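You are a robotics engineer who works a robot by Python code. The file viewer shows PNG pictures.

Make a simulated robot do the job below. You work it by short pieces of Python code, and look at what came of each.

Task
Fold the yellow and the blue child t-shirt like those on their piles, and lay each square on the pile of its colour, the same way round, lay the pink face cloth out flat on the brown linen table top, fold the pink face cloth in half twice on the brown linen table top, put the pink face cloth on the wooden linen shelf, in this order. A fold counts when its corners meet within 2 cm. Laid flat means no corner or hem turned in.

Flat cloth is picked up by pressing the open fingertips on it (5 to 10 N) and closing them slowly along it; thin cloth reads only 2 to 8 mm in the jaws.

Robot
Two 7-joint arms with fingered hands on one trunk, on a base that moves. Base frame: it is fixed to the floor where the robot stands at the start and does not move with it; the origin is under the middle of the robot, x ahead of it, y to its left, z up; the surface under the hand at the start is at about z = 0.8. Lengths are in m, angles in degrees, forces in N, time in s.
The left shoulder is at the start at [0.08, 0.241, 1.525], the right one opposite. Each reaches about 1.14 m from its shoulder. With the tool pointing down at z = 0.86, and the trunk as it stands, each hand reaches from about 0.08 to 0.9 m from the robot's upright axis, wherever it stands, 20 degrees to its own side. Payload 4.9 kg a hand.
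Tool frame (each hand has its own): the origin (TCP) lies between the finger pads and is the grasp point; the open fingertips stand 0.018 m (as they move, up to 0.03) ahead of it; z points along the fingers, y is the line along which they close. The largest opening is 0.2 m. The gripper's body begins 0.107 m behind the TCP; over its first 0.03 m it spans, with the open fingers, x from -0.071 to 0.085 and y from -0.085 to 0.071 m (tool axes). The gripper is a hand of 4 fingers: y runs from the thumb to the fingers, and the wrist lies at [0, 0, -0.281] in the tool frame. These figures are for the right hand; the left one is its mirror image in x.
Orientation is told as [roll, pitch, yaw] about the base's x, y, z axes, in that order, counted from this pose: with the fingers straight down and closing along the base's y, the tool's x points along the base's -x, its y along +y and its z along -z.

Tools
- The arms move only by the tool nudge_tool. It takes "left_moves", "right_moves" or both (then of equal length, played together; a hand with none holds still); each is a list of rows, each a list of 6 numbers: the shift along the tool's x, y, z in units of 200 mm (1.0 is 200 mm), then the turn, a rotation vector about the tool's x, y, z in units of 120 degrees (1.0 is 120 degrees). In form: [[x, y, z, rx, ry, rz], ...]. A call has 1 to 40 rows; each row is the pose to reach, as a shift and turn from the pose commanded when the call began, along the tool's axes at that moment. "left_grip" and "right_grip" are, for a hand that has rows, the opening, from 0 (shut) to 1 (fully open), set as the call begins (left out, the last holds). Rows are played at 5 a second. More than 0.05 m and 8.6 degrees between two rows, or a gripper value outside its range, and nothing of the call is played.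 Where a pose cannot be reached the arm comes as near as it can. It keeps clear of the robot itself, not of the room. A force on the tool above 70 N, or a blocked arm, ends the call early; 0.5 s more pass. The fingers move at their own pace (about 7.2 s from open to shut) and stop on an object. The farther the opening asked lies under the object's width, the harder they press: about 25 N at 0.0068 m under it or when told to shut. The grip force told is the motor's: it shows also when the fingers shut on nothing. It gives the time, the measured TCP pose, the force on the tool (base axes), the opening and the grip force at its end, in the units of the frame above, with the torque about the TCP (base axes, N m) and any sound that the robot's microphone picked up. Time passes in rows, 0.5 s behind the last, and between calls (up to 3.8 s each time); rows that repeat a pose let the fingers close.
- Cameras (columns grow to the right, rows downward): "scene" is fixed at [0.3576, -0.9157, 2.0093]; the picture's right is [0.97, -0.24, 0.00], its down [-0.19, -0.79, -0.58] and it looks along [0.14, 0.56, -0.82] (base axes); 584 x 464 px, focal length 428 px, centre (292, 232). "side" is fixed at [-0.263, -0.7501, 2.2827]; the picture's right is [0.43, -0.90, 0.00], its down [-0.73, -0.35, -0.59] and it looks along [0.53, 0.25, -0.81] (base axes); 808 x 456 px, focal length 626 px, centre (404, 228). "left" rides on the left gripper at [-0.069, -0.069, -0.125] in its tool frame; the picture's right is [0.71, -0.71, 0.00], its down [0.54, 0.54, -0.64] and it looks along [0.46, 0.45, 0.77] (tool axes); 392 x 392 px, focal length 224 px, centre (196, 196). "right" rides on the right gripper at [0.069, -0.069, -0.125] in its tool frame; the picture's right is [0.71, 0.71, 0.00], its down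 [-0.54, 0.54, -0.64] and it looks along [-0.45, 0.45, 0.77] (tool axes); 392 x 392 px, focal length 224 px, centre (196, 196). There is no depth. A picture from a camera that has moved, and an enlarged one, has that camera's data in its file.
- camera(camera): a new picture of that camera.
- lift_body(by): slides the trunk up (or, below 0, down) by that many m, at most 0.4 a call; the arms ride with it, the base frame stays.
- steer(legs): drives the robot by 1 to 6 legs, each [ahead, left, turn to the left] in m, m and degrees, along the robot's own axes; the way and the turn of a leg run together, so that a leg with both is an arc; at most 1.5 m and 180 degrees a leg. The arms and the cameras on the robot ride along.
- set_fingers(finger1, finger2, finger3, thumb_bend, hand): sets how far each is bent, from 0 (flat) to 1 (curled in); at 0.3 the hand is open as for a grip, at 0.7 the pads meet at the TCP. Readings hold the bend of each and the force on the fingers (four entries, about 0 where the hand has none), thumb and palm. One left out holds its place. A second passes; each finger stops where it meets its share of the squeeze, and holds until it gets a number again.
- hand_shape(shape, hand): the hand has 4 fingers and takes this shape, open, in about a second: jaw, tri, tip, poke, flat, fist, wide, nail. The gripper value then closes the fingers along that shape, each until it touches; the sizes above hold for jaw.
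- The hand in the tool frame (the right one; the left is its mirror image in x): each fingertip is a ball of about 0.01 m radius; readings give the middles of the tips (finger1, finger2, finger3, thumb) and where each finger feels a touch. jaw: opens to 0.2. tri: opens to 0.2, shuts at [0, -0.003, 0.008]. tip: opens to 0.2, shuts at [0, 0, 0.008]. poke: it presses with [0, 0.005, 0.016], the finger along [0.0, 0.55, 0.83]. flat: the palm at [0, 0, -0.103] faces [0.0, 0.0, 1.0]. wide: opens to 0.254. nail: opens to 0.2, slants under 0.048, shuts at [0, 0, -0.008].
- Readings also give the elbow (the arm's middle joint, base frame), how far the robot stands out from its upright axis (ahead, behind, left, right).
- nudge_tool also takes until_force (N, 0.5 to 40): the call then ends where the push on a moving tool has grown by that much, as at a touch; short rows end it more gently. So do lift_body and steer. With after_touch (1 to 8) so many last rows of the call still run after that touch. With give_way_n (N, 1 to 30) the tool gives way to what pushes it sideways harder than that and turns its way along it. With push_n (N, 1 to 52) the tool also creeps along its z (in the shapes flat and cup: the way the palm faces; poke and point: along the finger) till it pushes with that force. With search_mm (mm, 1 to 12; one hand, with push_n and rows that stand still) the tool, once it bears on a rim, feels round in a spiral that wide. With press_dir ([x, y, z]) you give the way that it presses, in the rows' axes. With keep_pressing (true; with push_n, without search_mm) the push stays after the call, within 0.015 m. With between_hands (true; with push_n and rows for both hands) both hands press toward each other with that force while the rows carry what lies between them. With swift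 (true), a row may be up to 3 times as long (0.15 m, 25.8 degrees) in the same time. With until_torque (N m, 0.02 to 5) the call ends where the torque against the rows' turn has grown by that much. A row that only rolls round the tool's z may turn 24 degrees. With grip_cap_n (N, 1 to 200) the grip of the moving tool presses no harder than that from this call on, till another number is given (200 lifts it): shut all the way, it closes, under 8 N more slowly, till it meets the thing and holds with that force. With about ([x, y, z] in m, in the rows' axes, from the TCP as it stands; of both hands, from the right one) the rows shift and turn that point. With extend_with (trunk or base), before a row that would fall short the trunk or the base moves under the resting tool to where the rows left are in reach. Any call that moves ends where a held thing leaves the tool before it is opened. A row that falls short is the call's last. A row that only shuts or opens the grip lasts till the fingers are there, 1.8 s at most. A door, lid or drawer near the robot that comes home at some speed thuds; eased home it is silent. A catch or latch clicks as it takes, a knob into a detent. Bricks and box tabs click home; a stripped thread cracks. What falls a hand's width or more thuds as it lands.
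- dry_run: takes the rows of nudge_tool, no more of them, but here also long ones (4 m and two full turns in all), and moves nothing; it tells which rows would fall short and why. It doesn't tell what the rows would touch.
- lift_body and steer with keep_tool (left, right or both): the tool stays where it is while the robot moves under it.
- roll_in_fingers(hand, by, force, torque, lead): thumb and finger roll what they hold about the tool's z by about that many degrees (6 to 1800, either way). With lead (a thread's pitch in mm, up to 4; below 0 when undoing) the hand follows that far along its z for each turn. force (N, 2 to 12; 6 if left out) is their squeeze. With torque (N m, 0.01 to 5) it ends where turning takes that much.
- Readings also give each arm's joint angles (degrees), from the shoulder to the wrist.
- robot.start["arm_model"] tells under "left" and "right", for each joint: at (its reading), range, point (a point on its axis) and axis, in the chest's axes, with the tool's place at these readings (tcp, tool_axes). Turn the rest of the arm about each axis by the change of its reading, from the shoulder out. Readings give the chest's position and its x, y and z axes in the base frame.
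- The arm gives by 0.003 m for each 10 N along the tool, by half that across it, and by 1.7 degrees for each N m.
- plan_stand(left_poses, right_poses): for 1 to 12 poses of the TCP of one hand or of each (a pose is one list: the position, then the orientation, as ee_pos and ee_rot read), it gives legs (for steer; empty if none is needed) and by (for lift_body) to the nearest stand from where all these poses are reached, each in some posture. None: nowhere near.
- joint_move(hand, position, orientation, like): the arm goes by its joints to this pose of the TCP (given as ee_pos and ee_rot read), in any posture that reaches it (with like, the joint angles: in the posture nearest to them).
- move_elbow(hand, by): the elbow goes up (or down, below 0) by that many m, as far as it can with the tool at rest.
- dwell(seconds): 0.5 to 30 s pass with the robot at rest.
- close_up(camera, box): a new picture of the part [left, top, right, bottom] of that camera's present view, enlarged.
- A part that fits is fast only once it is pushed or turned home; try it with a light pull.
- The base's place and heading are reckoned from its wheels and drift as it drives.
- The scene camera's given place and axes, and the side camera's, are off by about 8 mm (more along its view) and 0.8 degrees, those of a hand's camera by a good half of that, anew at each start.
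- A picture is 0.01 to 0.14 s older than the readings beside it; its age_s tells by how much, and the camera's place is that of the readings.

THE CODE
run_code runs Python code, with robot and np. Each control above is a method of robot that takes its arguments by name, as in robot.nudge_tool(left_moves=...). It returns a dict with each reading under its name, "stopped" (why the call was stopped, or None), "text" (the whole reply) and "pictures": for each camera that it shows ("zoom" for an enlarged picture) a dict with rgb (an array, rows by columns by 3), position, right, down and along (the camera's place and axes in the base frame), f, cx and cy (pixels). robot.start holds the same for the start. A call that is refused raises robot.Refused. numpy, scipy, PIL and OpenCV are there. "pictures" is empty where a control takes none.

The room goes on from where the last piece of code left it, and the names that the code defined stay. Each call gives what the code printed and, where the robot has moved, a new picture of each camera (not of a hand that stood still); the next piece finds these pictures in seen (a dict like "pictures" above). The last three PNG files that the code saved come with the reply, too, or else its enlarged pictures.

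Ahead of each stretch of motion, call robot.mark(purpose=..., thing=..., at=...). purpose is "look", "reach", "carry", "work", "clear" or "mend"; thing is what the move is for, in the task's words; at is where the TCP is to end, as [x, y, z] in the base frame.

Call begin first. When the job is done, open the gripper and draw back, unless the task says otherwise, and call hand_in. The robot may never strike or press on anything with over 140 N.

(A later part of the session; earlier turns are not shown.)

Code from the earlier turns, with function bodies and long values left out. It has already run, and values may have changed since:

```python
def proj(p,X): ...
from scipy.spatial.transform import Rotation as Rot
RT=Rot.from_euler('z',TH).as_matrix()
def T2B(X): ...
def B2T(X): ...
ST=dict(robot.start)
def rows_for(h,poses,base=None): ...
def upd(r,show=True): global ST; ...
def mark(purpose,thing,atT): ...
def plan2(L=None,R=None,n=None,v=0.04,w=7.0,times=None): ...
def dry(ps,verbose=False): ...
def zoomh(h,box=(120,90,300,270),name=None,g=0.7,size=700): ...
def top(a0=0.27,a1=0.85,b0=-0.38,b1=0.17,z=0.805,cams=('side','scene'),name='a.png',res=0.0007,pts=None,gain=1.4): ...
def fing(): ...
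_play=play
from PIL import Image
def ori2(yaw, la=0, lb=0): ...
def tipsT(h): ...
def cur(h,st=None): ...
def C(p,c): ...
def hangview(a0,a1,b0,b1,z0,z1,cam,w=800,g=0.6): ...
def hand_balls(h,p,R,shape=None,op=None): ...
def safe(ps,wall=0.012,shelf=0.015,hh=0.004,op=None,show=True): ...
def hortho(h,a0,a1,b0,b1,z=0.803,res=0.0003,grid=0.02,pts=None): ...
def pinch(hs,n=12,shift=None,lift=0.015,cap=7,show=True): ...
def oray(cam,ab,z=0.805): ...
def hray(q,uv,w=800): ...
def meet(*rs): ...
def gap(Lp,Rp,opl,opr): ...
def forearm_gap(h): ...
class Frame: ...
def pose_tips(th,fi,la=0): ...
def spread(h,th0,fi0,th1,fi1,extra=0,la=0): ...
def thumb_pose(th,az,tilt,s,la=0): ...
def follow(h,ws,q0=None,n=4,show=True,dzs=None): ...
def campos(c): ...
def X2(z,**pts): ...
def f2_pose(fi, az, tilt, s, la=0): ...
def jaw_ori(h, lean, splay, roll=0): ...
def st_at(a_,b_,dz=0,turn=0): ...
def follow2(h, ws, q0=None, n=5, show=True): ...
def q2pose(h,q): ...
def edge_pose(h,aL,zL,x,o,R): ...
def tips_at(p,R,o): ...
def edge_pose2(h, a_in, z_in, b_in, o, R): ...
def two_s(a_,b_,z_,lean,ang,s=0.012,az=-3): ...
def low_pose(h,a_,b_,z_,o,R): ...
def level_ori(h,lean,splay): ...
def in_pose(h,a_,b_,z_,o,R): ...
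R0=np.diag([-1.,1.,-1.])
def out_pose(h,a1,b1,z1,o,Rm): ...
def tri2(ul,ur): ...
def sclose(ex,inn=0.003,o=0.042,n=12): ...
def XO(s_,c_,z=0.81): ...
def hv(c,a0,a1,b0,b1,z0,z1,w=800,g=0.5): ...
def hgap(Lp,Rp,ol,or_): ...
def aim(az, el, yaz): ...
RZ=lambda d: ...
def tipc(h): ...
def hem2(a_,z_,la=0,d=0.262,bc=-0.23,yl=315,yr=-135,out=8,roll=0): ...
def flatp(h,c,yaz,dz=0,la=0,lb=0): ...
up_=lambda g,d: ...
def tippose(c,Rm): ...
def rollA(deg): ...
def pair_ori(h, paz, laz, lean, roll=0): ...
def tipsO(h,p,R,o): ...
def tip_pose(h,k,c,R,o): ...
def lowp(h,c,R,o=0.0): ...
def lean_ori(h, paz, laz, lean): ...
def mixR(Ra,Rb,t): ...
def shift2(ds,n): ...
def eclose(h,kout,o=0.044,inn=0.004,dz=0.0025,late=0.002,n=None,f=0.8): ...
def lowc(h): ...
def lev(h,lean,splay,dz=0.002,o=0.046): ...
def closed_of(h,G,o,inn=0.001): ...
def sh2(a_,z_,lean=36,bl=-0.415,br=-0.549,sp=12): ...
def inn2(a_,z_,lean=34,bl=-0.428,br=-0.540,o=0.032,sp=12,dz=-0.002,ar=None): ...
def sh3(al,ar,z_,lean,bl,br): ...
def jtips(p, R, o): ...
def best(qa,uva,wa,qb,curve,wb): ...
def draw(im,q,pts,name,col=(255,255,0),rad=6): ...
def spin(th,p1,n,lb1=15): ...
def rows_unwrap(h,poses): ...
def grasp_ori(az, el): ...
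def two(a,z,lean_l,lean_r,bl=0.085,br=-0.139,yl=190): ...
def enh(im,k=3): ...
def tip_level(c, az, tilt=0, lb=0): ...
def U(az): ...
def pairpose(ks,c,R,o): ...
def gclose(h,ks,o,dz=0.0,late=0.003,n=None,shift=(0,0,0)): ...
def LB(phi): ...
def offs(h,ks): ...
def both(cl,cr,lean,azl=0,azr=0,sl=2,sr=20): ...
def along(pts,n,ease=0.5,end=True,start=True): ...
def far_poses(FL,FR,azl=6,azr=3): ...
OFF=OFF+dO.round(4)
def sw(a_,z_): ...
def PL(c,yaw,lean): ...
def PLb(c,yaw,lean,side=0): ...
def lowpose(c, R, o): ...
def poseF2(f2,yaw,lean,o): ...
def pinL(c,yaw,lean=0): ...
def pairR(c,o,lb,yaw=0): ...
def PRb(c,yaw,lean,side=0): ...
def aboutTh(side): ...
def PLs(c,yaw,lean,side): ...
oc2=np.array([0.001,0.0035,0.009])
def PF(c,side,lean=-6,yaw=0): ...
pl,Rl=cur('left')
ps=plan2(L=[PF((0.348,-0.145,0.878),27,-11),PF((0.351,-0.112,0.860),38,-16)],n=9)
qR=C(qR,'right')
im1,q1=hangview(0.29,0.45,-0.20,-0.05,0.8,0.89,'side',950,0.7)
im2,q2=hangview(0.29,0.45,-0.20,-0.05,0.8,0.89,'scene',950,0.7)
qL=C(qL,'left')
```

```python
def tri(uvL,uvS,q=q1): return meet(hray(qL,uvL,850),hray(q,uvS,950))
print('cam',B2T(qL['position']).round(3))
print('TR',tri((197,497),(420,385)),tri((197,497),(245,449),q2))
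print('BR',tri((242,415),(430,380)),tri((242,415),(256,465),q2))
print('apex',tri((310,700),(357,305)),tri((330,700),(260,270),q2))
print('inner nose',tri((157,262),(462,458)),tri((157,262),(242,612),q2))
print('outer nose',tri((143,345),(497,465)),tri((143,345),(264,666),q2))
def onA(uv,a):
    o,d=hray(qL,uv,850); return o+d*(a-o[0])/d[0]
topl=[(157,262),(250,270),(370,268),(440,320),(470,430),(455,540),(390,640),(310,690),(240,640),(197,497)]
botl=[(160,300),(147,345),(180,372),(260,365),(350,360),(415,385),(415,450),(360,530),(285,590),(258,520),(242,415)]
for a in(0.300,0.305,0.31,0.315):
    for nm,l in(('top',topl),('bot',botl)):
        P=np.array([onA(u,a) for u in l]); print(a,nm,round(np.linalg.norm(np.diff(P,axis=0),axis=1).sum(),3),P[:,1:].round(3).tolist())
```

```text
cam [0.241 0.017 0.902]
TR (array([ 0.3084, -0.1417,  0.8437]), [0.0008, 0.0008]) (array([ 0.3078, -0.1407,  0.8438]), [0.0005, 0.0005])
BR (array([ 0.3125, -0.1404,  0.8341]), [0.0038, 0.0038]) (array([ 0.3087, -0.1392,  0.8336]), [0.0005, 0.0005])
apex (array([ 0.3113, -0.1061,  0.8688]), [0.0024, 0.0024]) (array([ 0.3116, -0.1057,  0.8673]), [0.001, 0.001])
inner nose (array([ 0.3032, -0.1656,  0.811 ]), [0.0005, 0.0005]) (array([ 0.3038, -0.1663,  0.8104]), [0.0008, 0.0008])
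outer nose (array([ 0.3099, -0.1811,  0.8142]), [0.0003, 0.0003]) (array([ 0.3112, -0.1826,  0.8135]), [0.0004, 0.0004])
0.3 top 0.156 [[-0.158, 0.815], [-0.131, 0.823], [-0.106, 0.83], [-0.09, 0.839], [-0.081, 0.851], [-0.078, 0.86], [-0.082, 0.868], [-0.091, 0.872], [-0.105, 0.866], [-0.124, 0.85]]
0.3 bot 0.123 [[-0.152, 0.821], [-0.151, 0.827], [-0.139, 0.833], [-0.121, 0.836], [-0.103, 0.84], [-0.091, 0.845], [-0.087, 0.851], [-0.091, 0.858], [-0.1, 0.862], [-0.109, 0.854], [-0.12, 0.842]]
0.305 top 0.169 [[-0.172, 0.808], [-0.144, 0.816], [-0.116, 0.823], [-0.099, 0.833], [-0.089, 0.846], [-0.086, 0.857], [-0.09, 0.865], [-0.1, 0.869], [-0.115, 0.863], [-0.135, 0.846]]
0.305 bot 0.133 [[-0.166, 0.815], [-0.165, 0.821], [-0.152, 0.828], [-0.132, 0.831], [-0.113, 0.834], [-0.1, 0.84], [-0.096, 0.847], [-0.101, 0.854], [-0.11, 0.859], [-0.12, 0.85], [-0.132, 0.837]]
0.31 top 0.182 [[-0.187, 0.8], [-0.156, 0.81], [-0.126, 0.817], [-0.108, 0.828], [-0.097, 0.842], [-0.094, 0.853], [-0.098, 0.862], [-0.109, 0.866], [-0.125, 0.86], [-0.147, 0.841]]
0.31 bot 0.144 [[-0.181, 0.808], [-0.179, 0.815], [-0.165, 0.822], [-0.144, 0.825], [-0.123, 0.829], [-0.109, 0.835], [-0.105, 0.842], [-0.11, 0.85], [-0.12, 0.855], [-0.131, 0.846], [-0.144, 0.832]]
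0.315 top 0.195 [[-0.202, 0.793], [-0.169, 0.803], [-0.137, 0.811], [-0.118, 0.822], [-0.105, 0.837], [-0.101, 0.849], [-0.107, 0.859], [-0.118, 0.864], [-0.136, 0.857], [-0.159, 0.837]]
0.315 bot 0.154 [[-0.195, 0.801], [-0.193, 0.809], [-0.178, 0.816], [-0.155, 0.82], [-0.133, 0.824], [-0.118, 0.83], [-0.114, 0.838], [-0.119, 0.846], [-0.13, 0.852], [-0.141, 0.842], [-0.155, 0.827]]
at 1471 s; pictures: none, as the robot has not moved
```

```python
def RX(d): return Rot.from_rotvec([np.radians(d),0,0]).as_matrix()
def sand(az,el):
    # right jaw, slot level, wrist toward azimuth az at elevation el
    return RZ(az-180)@LB(90-el)@lean_ori('right',90,-90,0)
tL=PF((0.349,-0.165,0.902),74,-6)
ps=plan2(L=[PF((0.35,-0.135,0.882),52,-11),tL],n=10)
safe(ps); print(dry(ps))
c=np.array([0.321,-0.203,0.917])
def jawpose(c,R): return (np.array(c,float)-R[:,2]*0.008,R)
for az,el in[(240,20),(240,30),(255,20),(255,30),(270,25)]:
    for k in(0,1):
        Rg=sand(az,el)@RZ(-90*k)
        pr=plan2(R=[jawpose(c-Rg[:,2]*0.06,Rg),jawpose(c,Rg)])
        r=robot.dry_run(right_moves=rows_for('right',pr['right']))
        print(az,el,k,len(pr['right']),round(hgap(tL,jawpose(c,Rg),0.004,0.03),3),r['text'][:110].replace('\n',' | '))
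print(ST["right joints allow a turn about the tool's z of"])
```

```text
left 10 rows; wall gap 0.371 shelf gap 0.316 zmin 0.834
hand-hand gap 0.206
True
240 20 0 13 0.026 every row is in reach | right fingertips at the last pose, as now bent (base frame): [[0.28, -0.307, 0.891], [0.
240 20 1 26 0.026 every row is in reach | right fingertips at the last pose, as now bent (base frame): [[0.293, -0.293, 0.943], [0
240 30 0 12 0.023 every row is in reach | right fingertips at the last pose, as now bent (base frame): [[0.277, -0.311, 0.893], [0
240 30 1 26 0.023 every row is in reach | right fingertips at the last pose, as now bent (base frame): [[0.296, -0.29, 0.941], [0.
255 20 0 15 0.021 every row is in reach | right fingertips at the last pose, as now bent (base frame): [[0.286, -0.303, 0.891], [0
255 20 1 28 0.021 every row is in reach | right fingertips at the last pose, as now bent (base frame): [[0.295, -0.286, 0.943], [0
255 30 0 15 0.018 every row is in reach | right fingertips at the last pose, as now bent (base frame): [[0.284, -0.307, 0.893], [0
255 30 1 28 0.018 every row is in reach | right fingertips at the last pose, as now bent (base frame): [[0.297, -0.282, 0.941], [0
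270 25 0 17 0.016 every row is in reach | right fingertips at the last pose, as now bent (base frame): [[0.291, -0.299, 0.892], [0
270 25 1 30 0.016 every row is in reach | right fingertips at the last pose, as now bent (base frame): [[0.295, -0.276, 0.942], [0
[250.0, -140.0]
at 1471 s; pictures: scene, side
```

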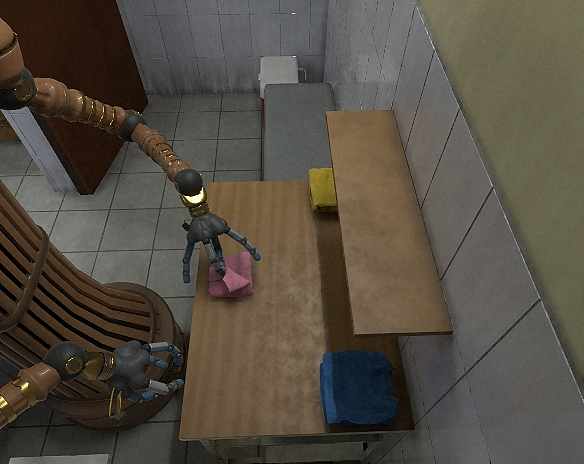

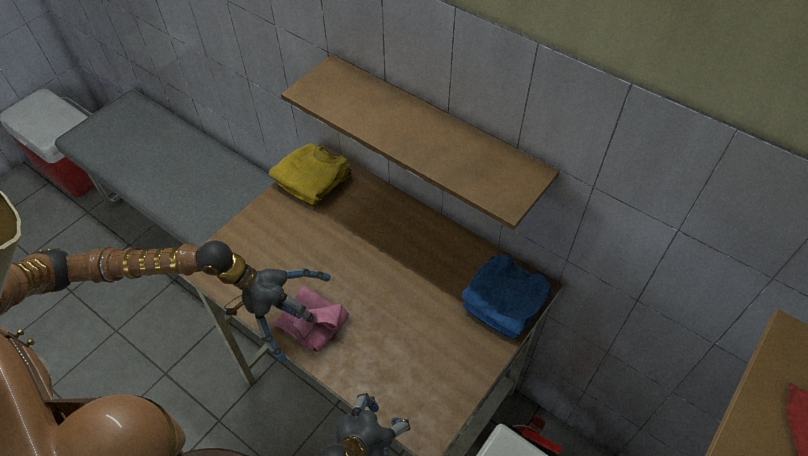

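```python
Rg=sand(245,22)
tR=jawpose(c-Rg[:,2]*0.075,Rg)
Rf=RX(-82)@Rg
def pose6(p,R):
    return [float(x) for x in T2B(np.array(p)-OFF)]+[float(x) for x in Rot.from_matrix(RT@R@R0.T).as_euler('xyz',degrees=True)]
print(np.round(pose6(*cur('right')),3),ST['right_ee_pos'],ST['right_ee_rot'])
print(robot.plan_stand(right_poses=[pose6(*jawpose((0.318,-0.055,0.828),Rf)),pose6(*jawpose((0.32,-0.16,0.92),RX(-60)@Rg))])['text'][:300])
mark('work','pink face cloth',tL[0])
ps=plan2(L=[PF((0.35,-0.135,0.882),52,-11),tL],R=[tR],n=13)
safe(ps); _play(ps,rg_=0.036/0.2); fing()
im1,q1=hangview(0.29,0.45,-0.26,-0.10,0.82,0.93,'side',900,0.7); 
im2,q2=hangview(0.29,0.45,-0.26,-0.10,0.82,0.93,'scene',900,0.7); Image.fromarray(np.vstack([im1,im2])).save('a.png')
imL,qL=zoomh('left',(90,60,250,220),'b.png',g=0.6,size=850); qL=C(qL,'left')
imR,qR=zoomh('right',(110,90,290,270),'c.png',g=0.7,size=850); qR=C(qR,'right')
```

```text
[  0.128  -0.494   0.889 -21.8   -29.3    41.3  ] [0.1277, -0.4941, 0.8888] [-21.8, -29.3, 41.3]
legs: [[0.075, 0.0, 0.0]]
by: 0.0
left 13 rows; wall gap 0.371 shelf gap 0.316 zmin 0.832
right 13 rows; wall gap 0.524 shelf gap 0.369 zmin 0.855
hand-hand gap 0.096
t 1474.1 stopped None {}
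  left [ 0.348  -0.1556  0.9001] z [ 0.1  -0.96 -0.28] y [-0.   -0.28  0.96] F [-1.5  2.4 -3.8] w 0.0032 gf 8.1 q [  69   33 -102  103   96  -49  -71] el [-0.02  0.34  0.98]
  right [ 0.289  -0.2731  0.9486] z [ 0.39  0.84 -0.38] y [-0.75  0.06 -0.65] F [-3.9 -2.6 -2.8] w 0.0358 gf 0.0 q [  82   84 -134  124    5   14  -88] el [-0.06 -0.78  1.29]
  left ff [0.0, 0.0, 0.0, 0.1, 0.1, 0.0] tips [[-114, 0, 5], [0, 16, 10], [115, 0, 6], [0, -6, 7]]
  right ff [0.0, 0.0, 0.0, 0.0, 0.1, 0.0] tips [[28, 0, 8], [0, 28, 8], [-28, 0, 8], [-1, -28, 7]]
at 1474 s; pictures: scene, right, left, side, a.png, b.png, c.png
```

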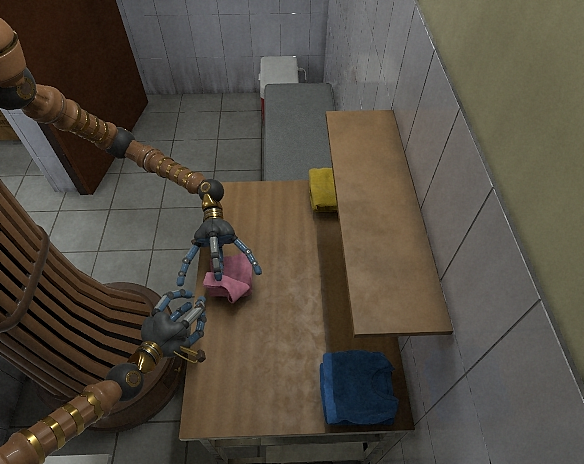

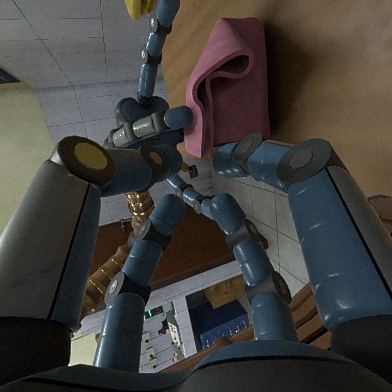

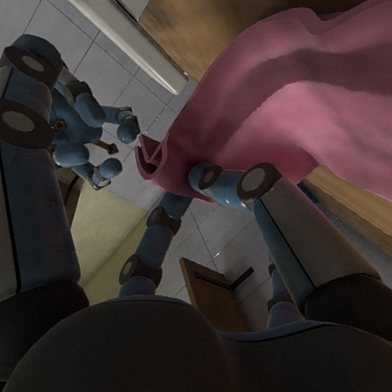

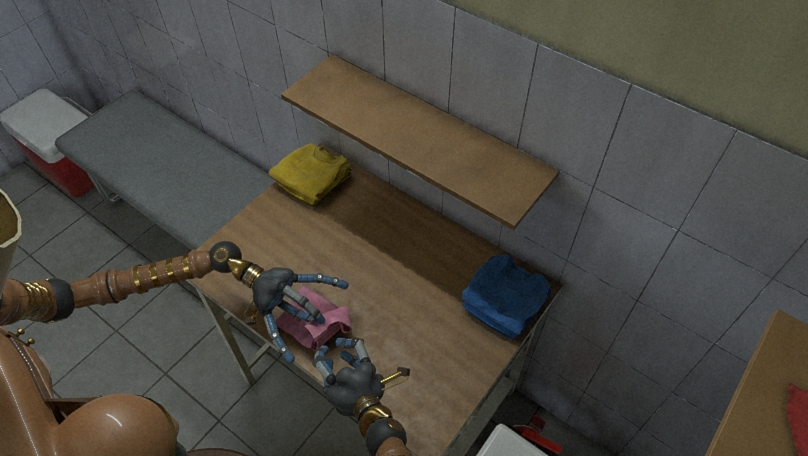

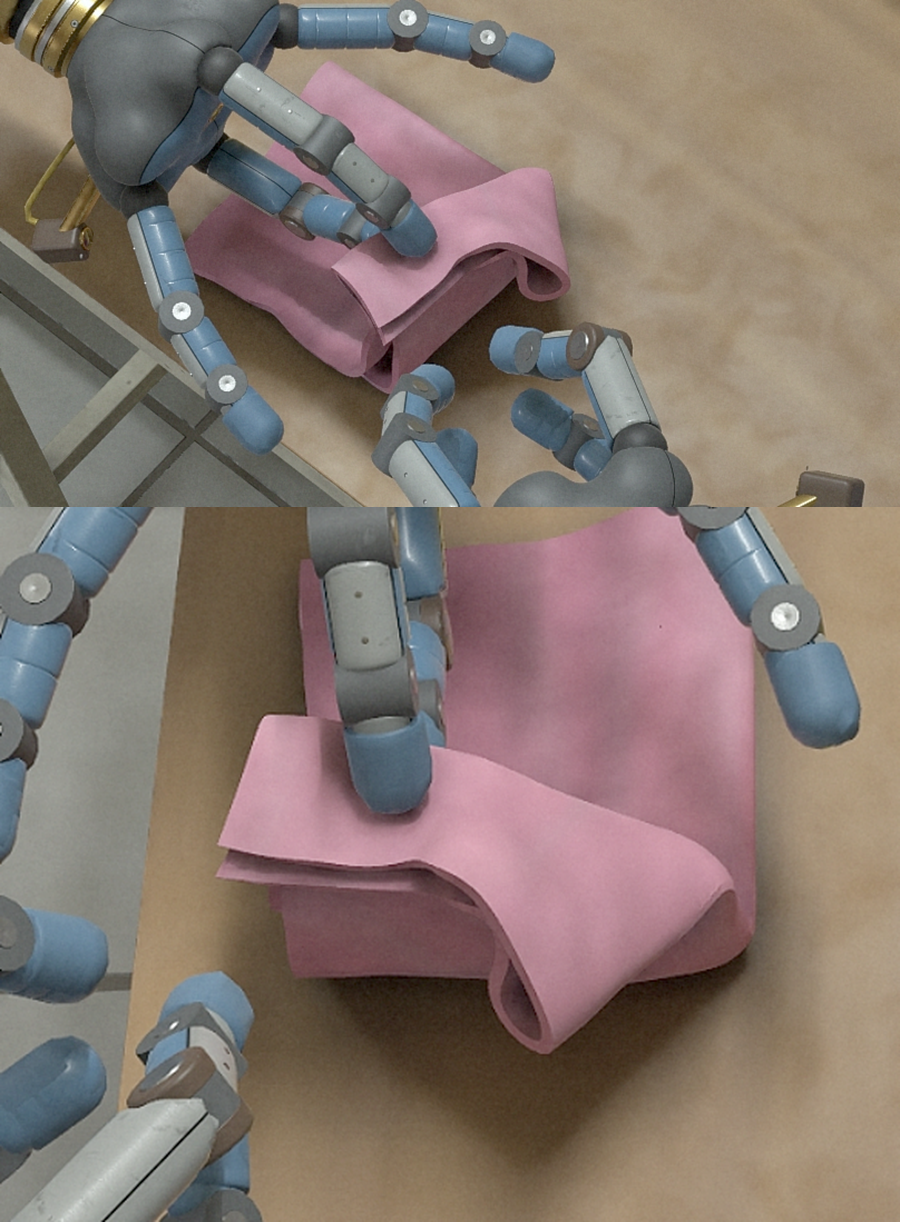

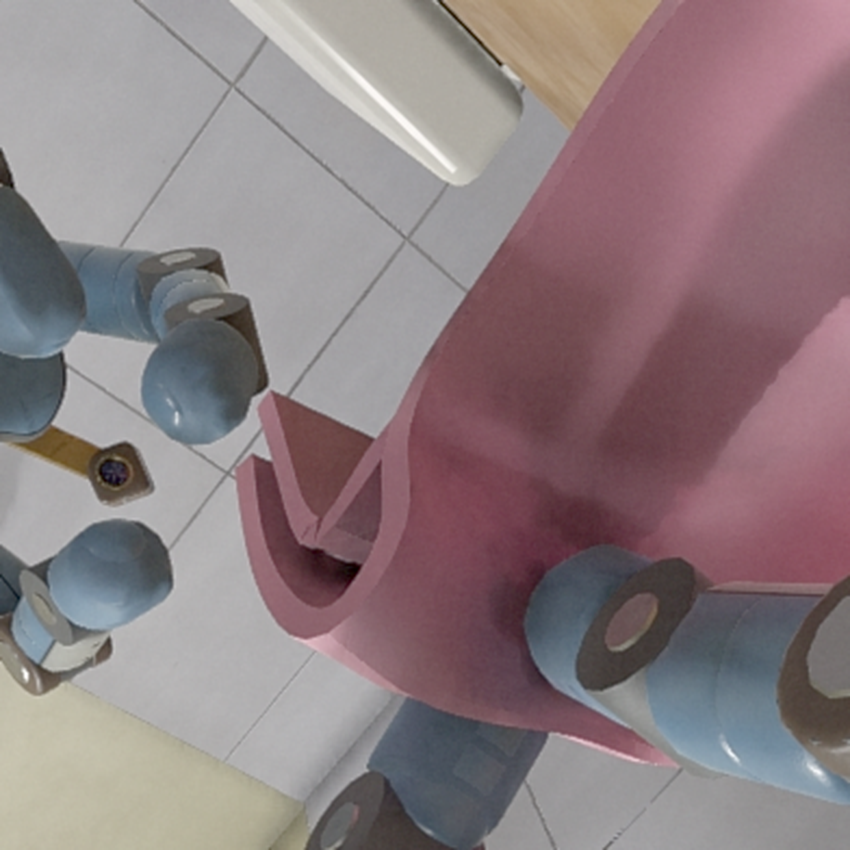

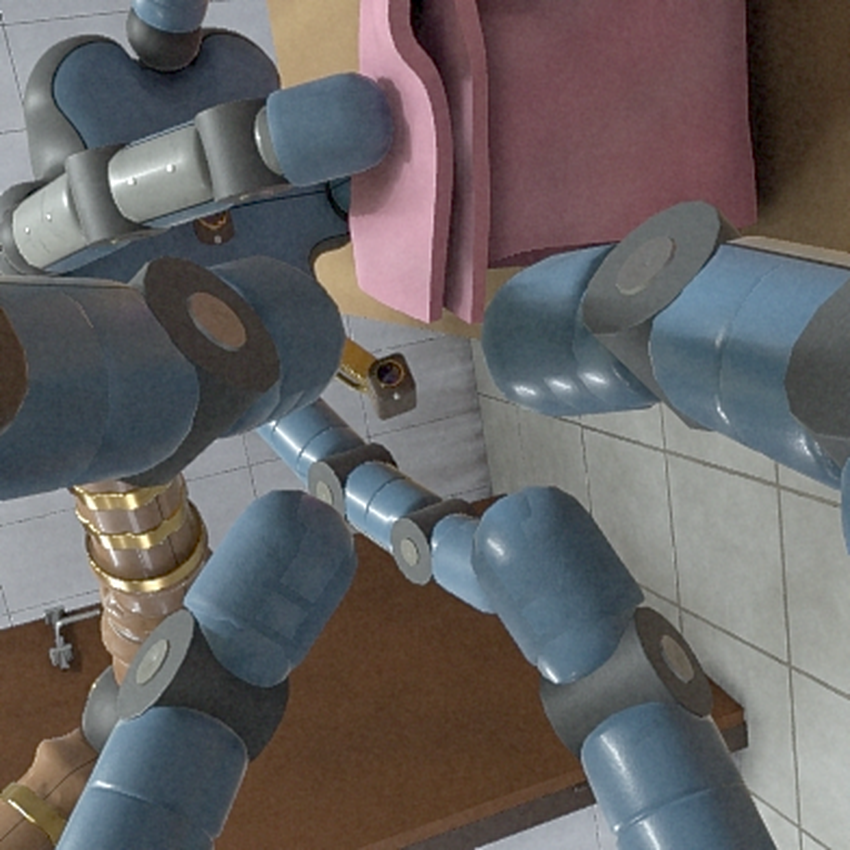

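```python
TRc=meet(hray(qL,(247,458),850),hray(qR,(436,320),850),hray(q2,(219,341),900)); BRc=meet(hray(qL,(268,392),850),hray(qR,(477,322),850),hray(q2,(217,371),900))
print('TR',TRc,'BR',BRc)
print('TR hands',meet(hray(qL,(247,458),850),hray(qR,(436,320),850)),'BR hands',meet(hray(qL,(268,392),850),hray(qR,(477,322),850)))
print('apex',meet(hray(qL,(310,635),850),hray(qR,(357,287),850),hray(q2,(263,209),900)))
print('bottom kink',meet(hray(qL,(312,540),850),hray(q1,(362,318),900)))
print('edge',meet(hray(qR,(440,120),850),hray(q2,(415,356),900)), 'spine end',meet(hray(q1,(550,298),900),hray(q2,(545,545),900)))
print(tipsT('left').round(4))
for az in(235,245,260):
  for th in(50,60,70,82):
    Rf=RX(-th)@sand(az,22)
    t=robot.plan_stand(right_poses=[pose6(*jawpose((0.318,-0.055,0.828),Rf))])['text'][:80].replace('\n',' ')
    print(az,th,(-Rf[:,2]).round(2),t)
```

```text
TR (array([ 0.3028, -0.1913,  0.9092]), [0.0018, 0.0019, 0.0016]) BR (array([ 0.3008, -0.1953,  0.9005]), [0.0022, 0.0024, 0.002])
TR hands (array([ 0.2996, -0.1779,  0.9051]), [0.0013, 0.0013]) BR hands (array([ 0.2972, -0.1802,  0.8962]), [0.0011, 0.0011])
apex (array([ 0.3118, -0.1535,  0.9142]), [0.0021, 0.0032, 0.0019])
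bottom kink (array([ 0.3083, -0.1765,  0.9062]), [0.0038, 0.0038])
edge (array([ 0.3499, -0.1913,  0.9011]), [0.0061, 0.0061]) spine end (array([ 0.3869, -0.2222,  0.848 ]), [0.0012, 0.0012])
[[ 0.2348 -0.1721  0.895 ]
 [ 0.3485 -0.1701  0.913 ]
 [ 0.463  -0.1503  0.902 ]
 [ 0.3485 -0.1607  0.8921]]
235 50 [-0.53 -0.2   0.82] legs: [] by: 0.0
235 60 [-0.53 -0.06  0.85] legs: [] by: 0.0
235 70 [-0.53  0.09  0.84] legs: [] by: 0.0
235 82 [-0.53  0.27  0.8 ] legs: [] by: 0.0
245 50 [-0.39 -0.25  0.88] legs: [] by: 0.0
245 60 [-0.39 -0.1   0.92] legs: [] by: 0.0
245 70 [-0.39  0.06  0.92] legs: [] by: 0.0
245 82 [-0.39  0.25  0.88] legs: [] by: 0.0
260 50 [-0.16 -0.3   0.94] legs: [] by: 0.0
260 60 [-0.16 -0.13  0.98] legs: [] by: 0.0
260 70 [-0.16  0.04  0.99] legs: [] by: 0.0
260 82 [-0.16  0.24  0.96] legs: [] by: -0.1
at 1474 s; pictures: scene, side
```

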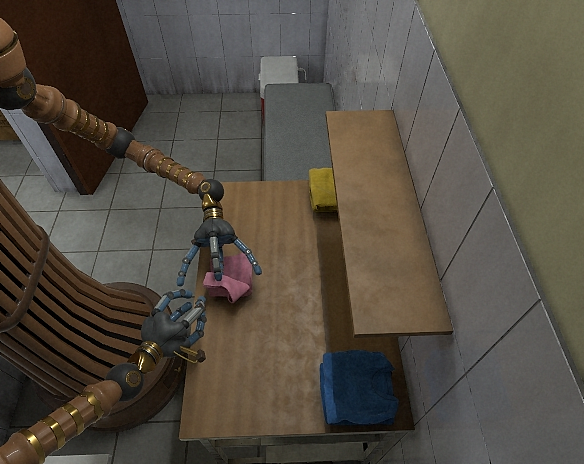

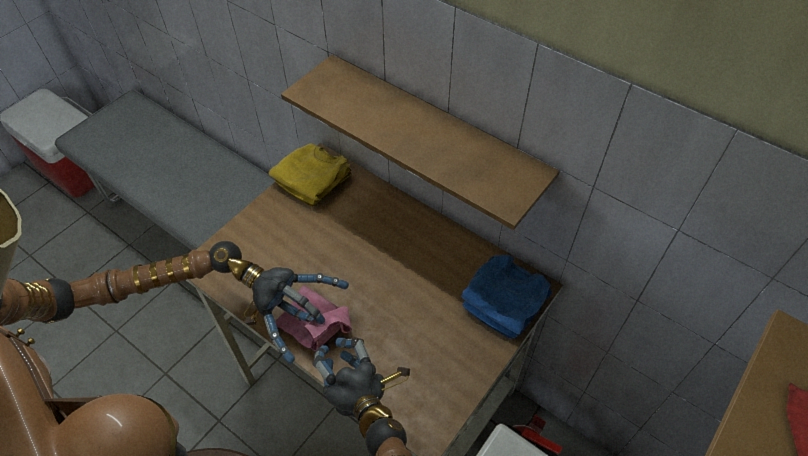

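```python
def Rz_(d): return Rot.from_rotvec([0,0,np.radians(d)]).as_matrix()
cg=np.array([0.319,-0.177,0.905])
pl,Rl=cur('left')
for az,el in[(245,22),(255,18),(235,22)]:
  for roll in(45,-45,135,-135):
    Rt=sand(az,el)@Rz_(roll)
    if abs(Rt[2,1])<0.8: continue
    Rm_=sand(az,el)@Rz_(roll/2)
    wp=[jawpose(cg-Rt[:,2]*0.07,Rm_),jawpose(cg-Rt[:,2]*0.05,Rt),jawpose(cg,Rt),jawpose((0.318,-0.175,0.925),RX(-30)@Rt),jawpose((0.317,-0.16,0.93),RX(-55)@Rt),jawpose((0.317,-0.11,0.89),RX(-72)@Rt),jawpose((0.317,-0.06,0.835),RX(-85)@Rt)]
    Lw=[(pl+[0,0.10,0.02],Rl)]*2+[(pl+[0,0.28,0.05],RX(20)@Rl)]*5
    a_={'right_moves':rows_for('right',wp),'left_moves':rows_for('left',Lw)}
    r=robot.dry_run(**a_)
    print(az,el,roll,'y',Rt[:,1].round(2),r['text'][:230].replace('\n',' | '))
```

```text
245 22 -45 y [-0.16 -0.34 -0.93] every row is in reach | left fingertips at the last pose, as now bent (base frame): [[0.244, 0.043, 0.939], [0.355, 0.016, 0.958], [0.471, 0.015, 0.954], [0.358, 0.032, 0.941]] | right fingertips at the last pose, as now bent (base fr
245 22 135 y [0.16 0.34 0.93] every row is in reach | left fingertips at the last pose, as now bent (base frame): [[0.244, 0.043, 0.939], [0.355, 0.016, 0.958], [0.471, 0.015, 0.954], [0.358, 0.032, 0.941]] | right fingertips at the last pose, as now bent (base fr
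255 18 -45 y [-0.08 -0.3  -0.95] every row is in reach | left fingertips at the last pose, as now bent (base frame): [[0.244, 0.043, 0.939], [0.355, 0.016, 0.958], [0.471, 0.015, 0.954], [0.358, 0.032, 0.941]] | right fingertips at the last pose, as now bent (base fr
255 18 135 y [0.08 0.3  0.95] every row is in reach | left fingertips at the last pose, as now bent (base frame): [[0.244, 0.043, 0.939], [0.355, 0.016, 0.958], [0.471, 0.015, 0.954], [0.358, 0.032, 0.941]] | right fingertips at the last pose, as now bent (base fr
235 22 -45 y [-0.21 -0.31 -0.93] every row is in reach | left fingertips at the last pose, as now bent (base frame): [[0.244, 0.043, 0.939], [0.355, 0.016, 0.958], [0.471, 0.015, 0.954], [0.358, 0.032, 0.941]] | right fingertips at the last pose, as now bent (base fr
235 22 135 y [0.21 0.31 0.93] every row is in reach | left fingertips at the last pose, as now bent (base frame): [[0.244, 0.043, 0.939], [0.355, 0.016, 0.958], [0.471, 0.015, 0.954], [0.358, 0.032, 0.941]] | right fingertips at the last pose, as now bent (base fr
at 1474 s; pictures: scene, side
```

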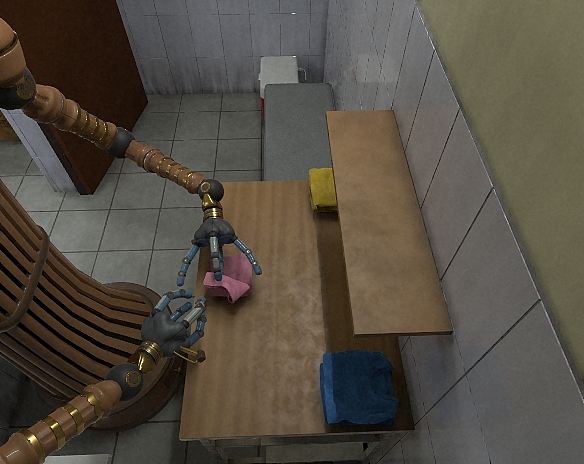

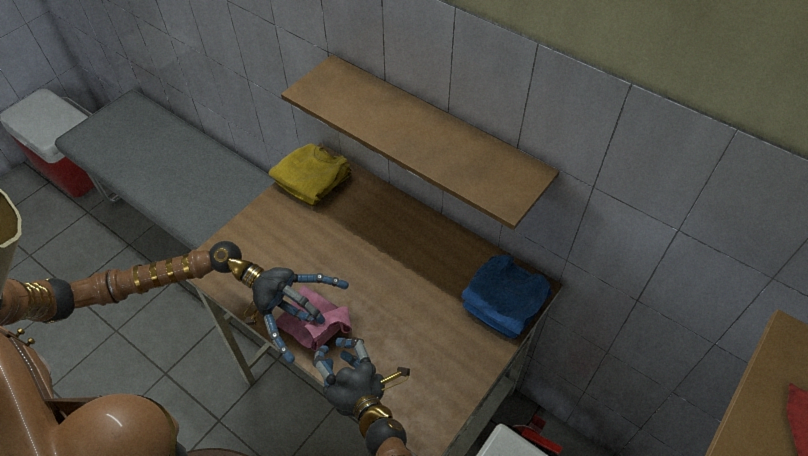

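```python
Rt=sand(247,20)@Rz_(135)
pr,Rr=cur('right')
pre=jawpose(cg-Rt[:,2]*0.05,Rt)
ps=plan2(R=[(pr+[0,-0.005,0.022],Rr@Rz_(50)),(pr+[0.002,0.002,0.012],Rr@Rz_(105)),pre],n=31)
ops=[max(0.024,0.2-0.0055*(i+1)) for i in range(31)]
zs=[];gs=[]
for (p,R),o in zip(ps['right'],ops):
    P,r_=hand_balls('right',p,R,shape='tip',op=o); zs.append((P[:,2]-r_).min())
    Pl,rl=hand_balls('left',*cur('left')); gs.append((np.linalg.norm(P[:,None]-Pl[None],axis=-1)-r_[:,None]-rl[None]).min())
print(np.round(zs,3)); print(np.round(gs,3)); print(dry(ps))
```

```text
[0.843 0.84  0.838 0.836 0.833 0.831 0.83  0.828 0.827 0.827 0.827 0.828 0.829 0.831 0.835 0.839 0.844 0.85  0.856 0.864 0.871 0.879 0.887 0.891
 0.886 0.88  0.874 0.869 0.865 0.861 0.858]
[0.075 0.072 0.07  0.068 0.067 0.067 0.068 0.07  0.073 0.077 0.082 0.087 0.091 0.096 0.101 0.105 0.11  0.107 0.098 0.09  0.083 0.076 0.071 0.065
 0.059 0.052 0.046 0.041 0.036 0.034 0.032]
True
at 1474 s; pictures: scene, side
```

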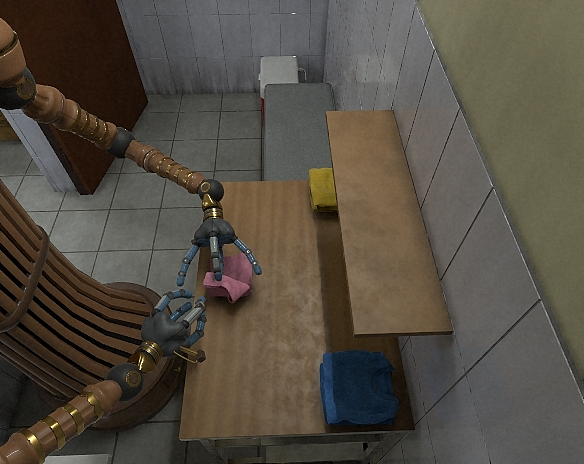

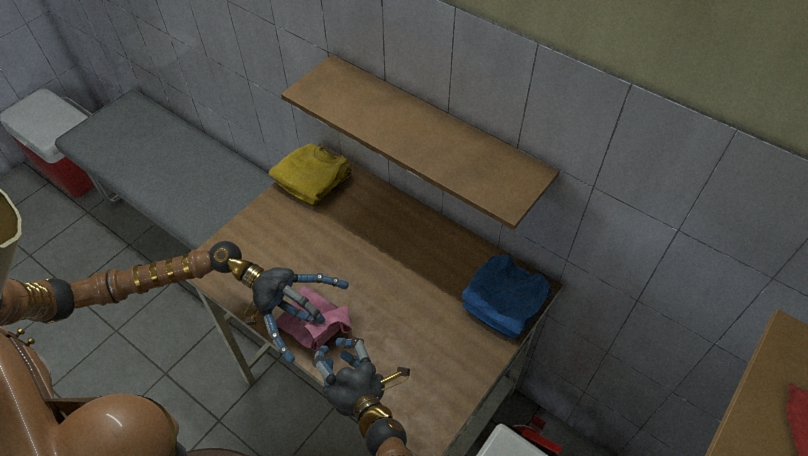

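```python
mark('reach','pink face cloth',jawpose(cg,Rt)[0])
r=upd(robot.hand_shape(shape='tip',hand='right'),False)
_play(ps,rg_=0.024/0.2,check=False); fing(); print(tipsT('right').round(4))
im2,q2=hangview(0.28,0.42,-0.25,-0.13,0.85,0.93,'scene',800,0.7); Image.fromarray(im2).save('a.png')
imL,qL=zoomh('left',(90,60,250,220),'b.png',g=0.6,size=850); qL=C(qL,'left')
imR,qR=zoomh('right',(110,90,290,270),'c.png',g=0.7,size=850); qR=C(qR,'right')
```

```text
t 1481.7 stopped None {}
  left [ 0.3476 -0.1557  0.9004] z [ 0.11 -0.96 -0.28] y [-0.   -0.28  0.96] F [-0.1  1.2 -2.4] w 0.0032 gf 8.1 q [  69   33 -102  104   96  -49  -70] el [-0.02  0.34  0.98]
  right [ 0.2979 -0.2273  0.9245] z [ 0.36  0.87 -0.34] y [0.13 0.31 0.94] F [-1.9 -0.8  0.4] w 0.0234 gf 0.0 q [  66   89 -143  121   59   23   -4] el [ 0.05 -0.74  1.32]
  left ff [0.0, 0.1, 0.0, 0.0, 0.1, 0.1] tips [[-114, 0, 5], [0, 16, 10], [115, 0, 6], [0, -6, 7]]
  right ff [0.0, 0.0, 0.1, 0.1, 0.0, 0.1] tips [[143, 1, -11], [0, 22, 8], [-146, -1, -13], [0, -21, 8]]
[[ 0.1618 -0.181   0.9292]
 [ 0.3035 -0.2134  0.9429]
 [ 0.4282 -0.2952  0.9281]
 [ 0.2981 -0.227   0.9022]]
at 1482 s; pictures: scene, right, side, a.png, b.png, c.png
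```

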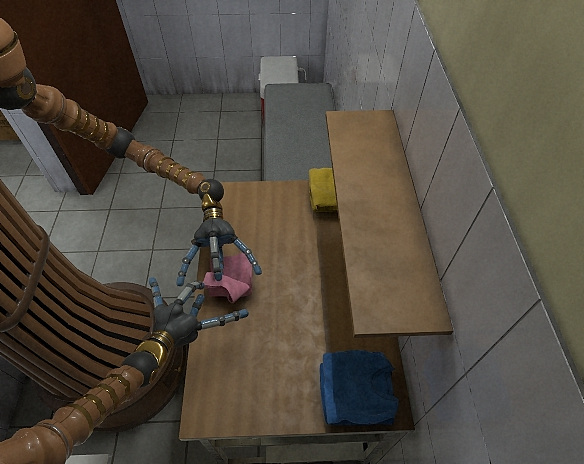

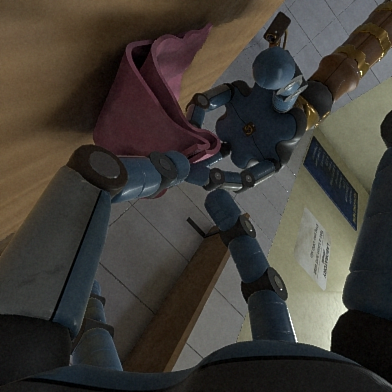

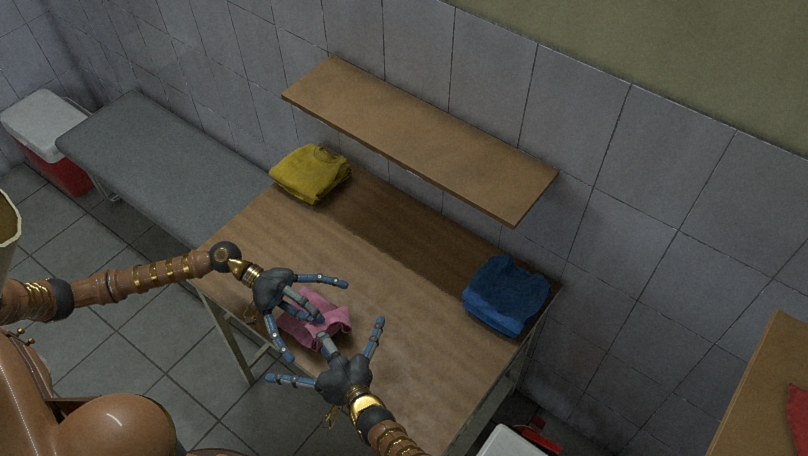

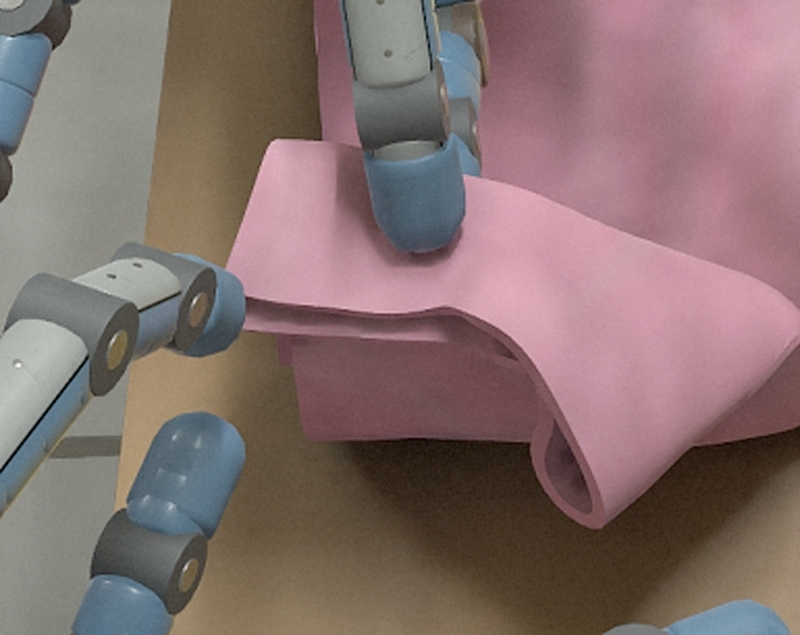

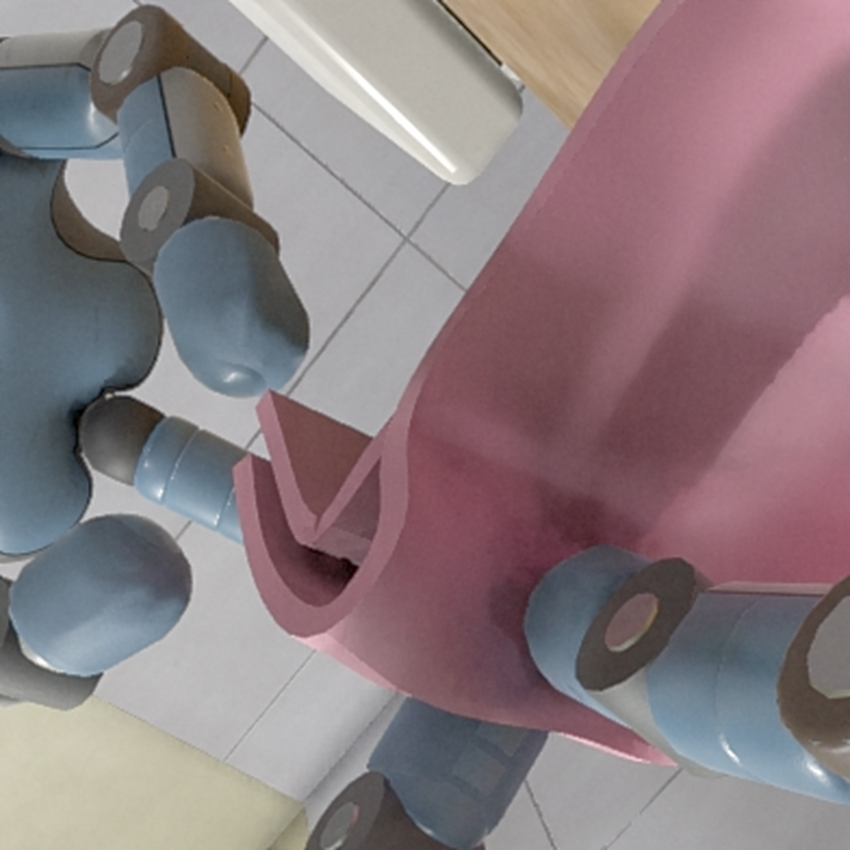

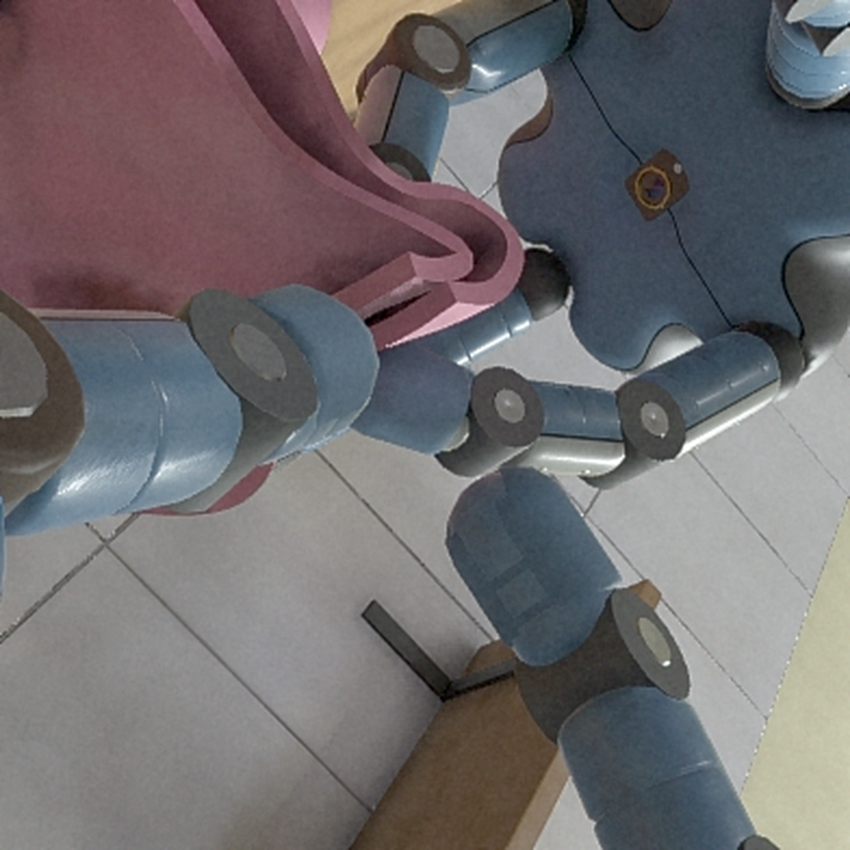

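```python
print('TR',meet(hray(qL,(243,459),850),hray(qR,(453,293),850)),'BR',meet(hray(qL,(265,396),850),hray(qR,(415,266),850)))
print('bottom kink',meet(hray(qL,(312,535),850),hray(qR,(465,260),850)),'top apex',meet(hray(qL,(305,620),850),hray(qR,(513,255),850)))
# the right fingertips as the left camera sees them
tp=tipsT('right')[[1,3]]; s_=850/qL['rgb'].shape[1]; print(proj(qL,T2B(tp))*s_)
tp=tipsT('left')[[1,3]]; s_=850/qR['rgb'].shape[1]; print(proj(qR,T2B(tp))*s_)
```

```text
TR (array([ 0.3004, -0.189 ,  0.9082]), [0.0006, 0.0006]) BR (array([ 0.2986, -0.1938,  0.9002]), [0.0009, 0.0009])
bottom kink (array([ 0.309 , -0.1701,  0.9063]), [0.0004, 0.0004]) top apex (array([ 0.3106, -0.1561,  0.9122]), [0.0005, 0.0005])
[[126.6012707  582.86495008]
 [239.17936517 348.78234485]]
[[375.17315157 377.58014508]
 [332.99309643 283.32898695]]
at 1482 s; pictures: none, as the robot has not moved
```

```python
cg=np.array([0.317,-0.1765,0.9045])
ps=plan2(R=[jawpose((0.305,-0.206,0.908),Rt),jawpose(cg,Rt)],n=7)
safe(ps,hh=0.0); assert dry(ps)
_play(ps,check=False)
imL,qL=zoomh('left',(90,60,250,220),'b.png',g=0.6,size=850); qL=C(qL,'left')
imR,qR=zoomh('right',(110,90,290,270),'c.png',g=0.7,size=850); qR=C(qR,'right')
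im2,q2=hangview(0.28,0.42,-0.25,-0.13,0.85,0.93,'scene',800,0.7); Image.fromarray(im2).save('a.png')
```

```text
right 7 rows; wall gap 0.417 shelf gap 0.346 zmin 0.842
hand-hand gap 0.007
t 1483.6 stopped None {}
  left [ 0.3477 -0.1554  0.9003] z [ 0.1  -0.96 -0.28] y [-0.   -0.28  0.96] F [-0.6  1.3 -2.5] w 0.0032 gf 7.9 q [  69   33 -102  104   96  -49  -70] el [-0.02  0.34  0.98]
  right [ 0.3144 -0.1832  0.9076] z [ 0.37  0.86 -0.35] y [0.13 0.32 0.94] F [-2.4 -2.2 -1.7] w 0.0234 gf 0.1 q [  65   82 -139  119   64   16   -9] el [ 0.06 -0.73  1.27]
at 1484 s; pictures: scene, right, side, b.png, c.png, a.png
```

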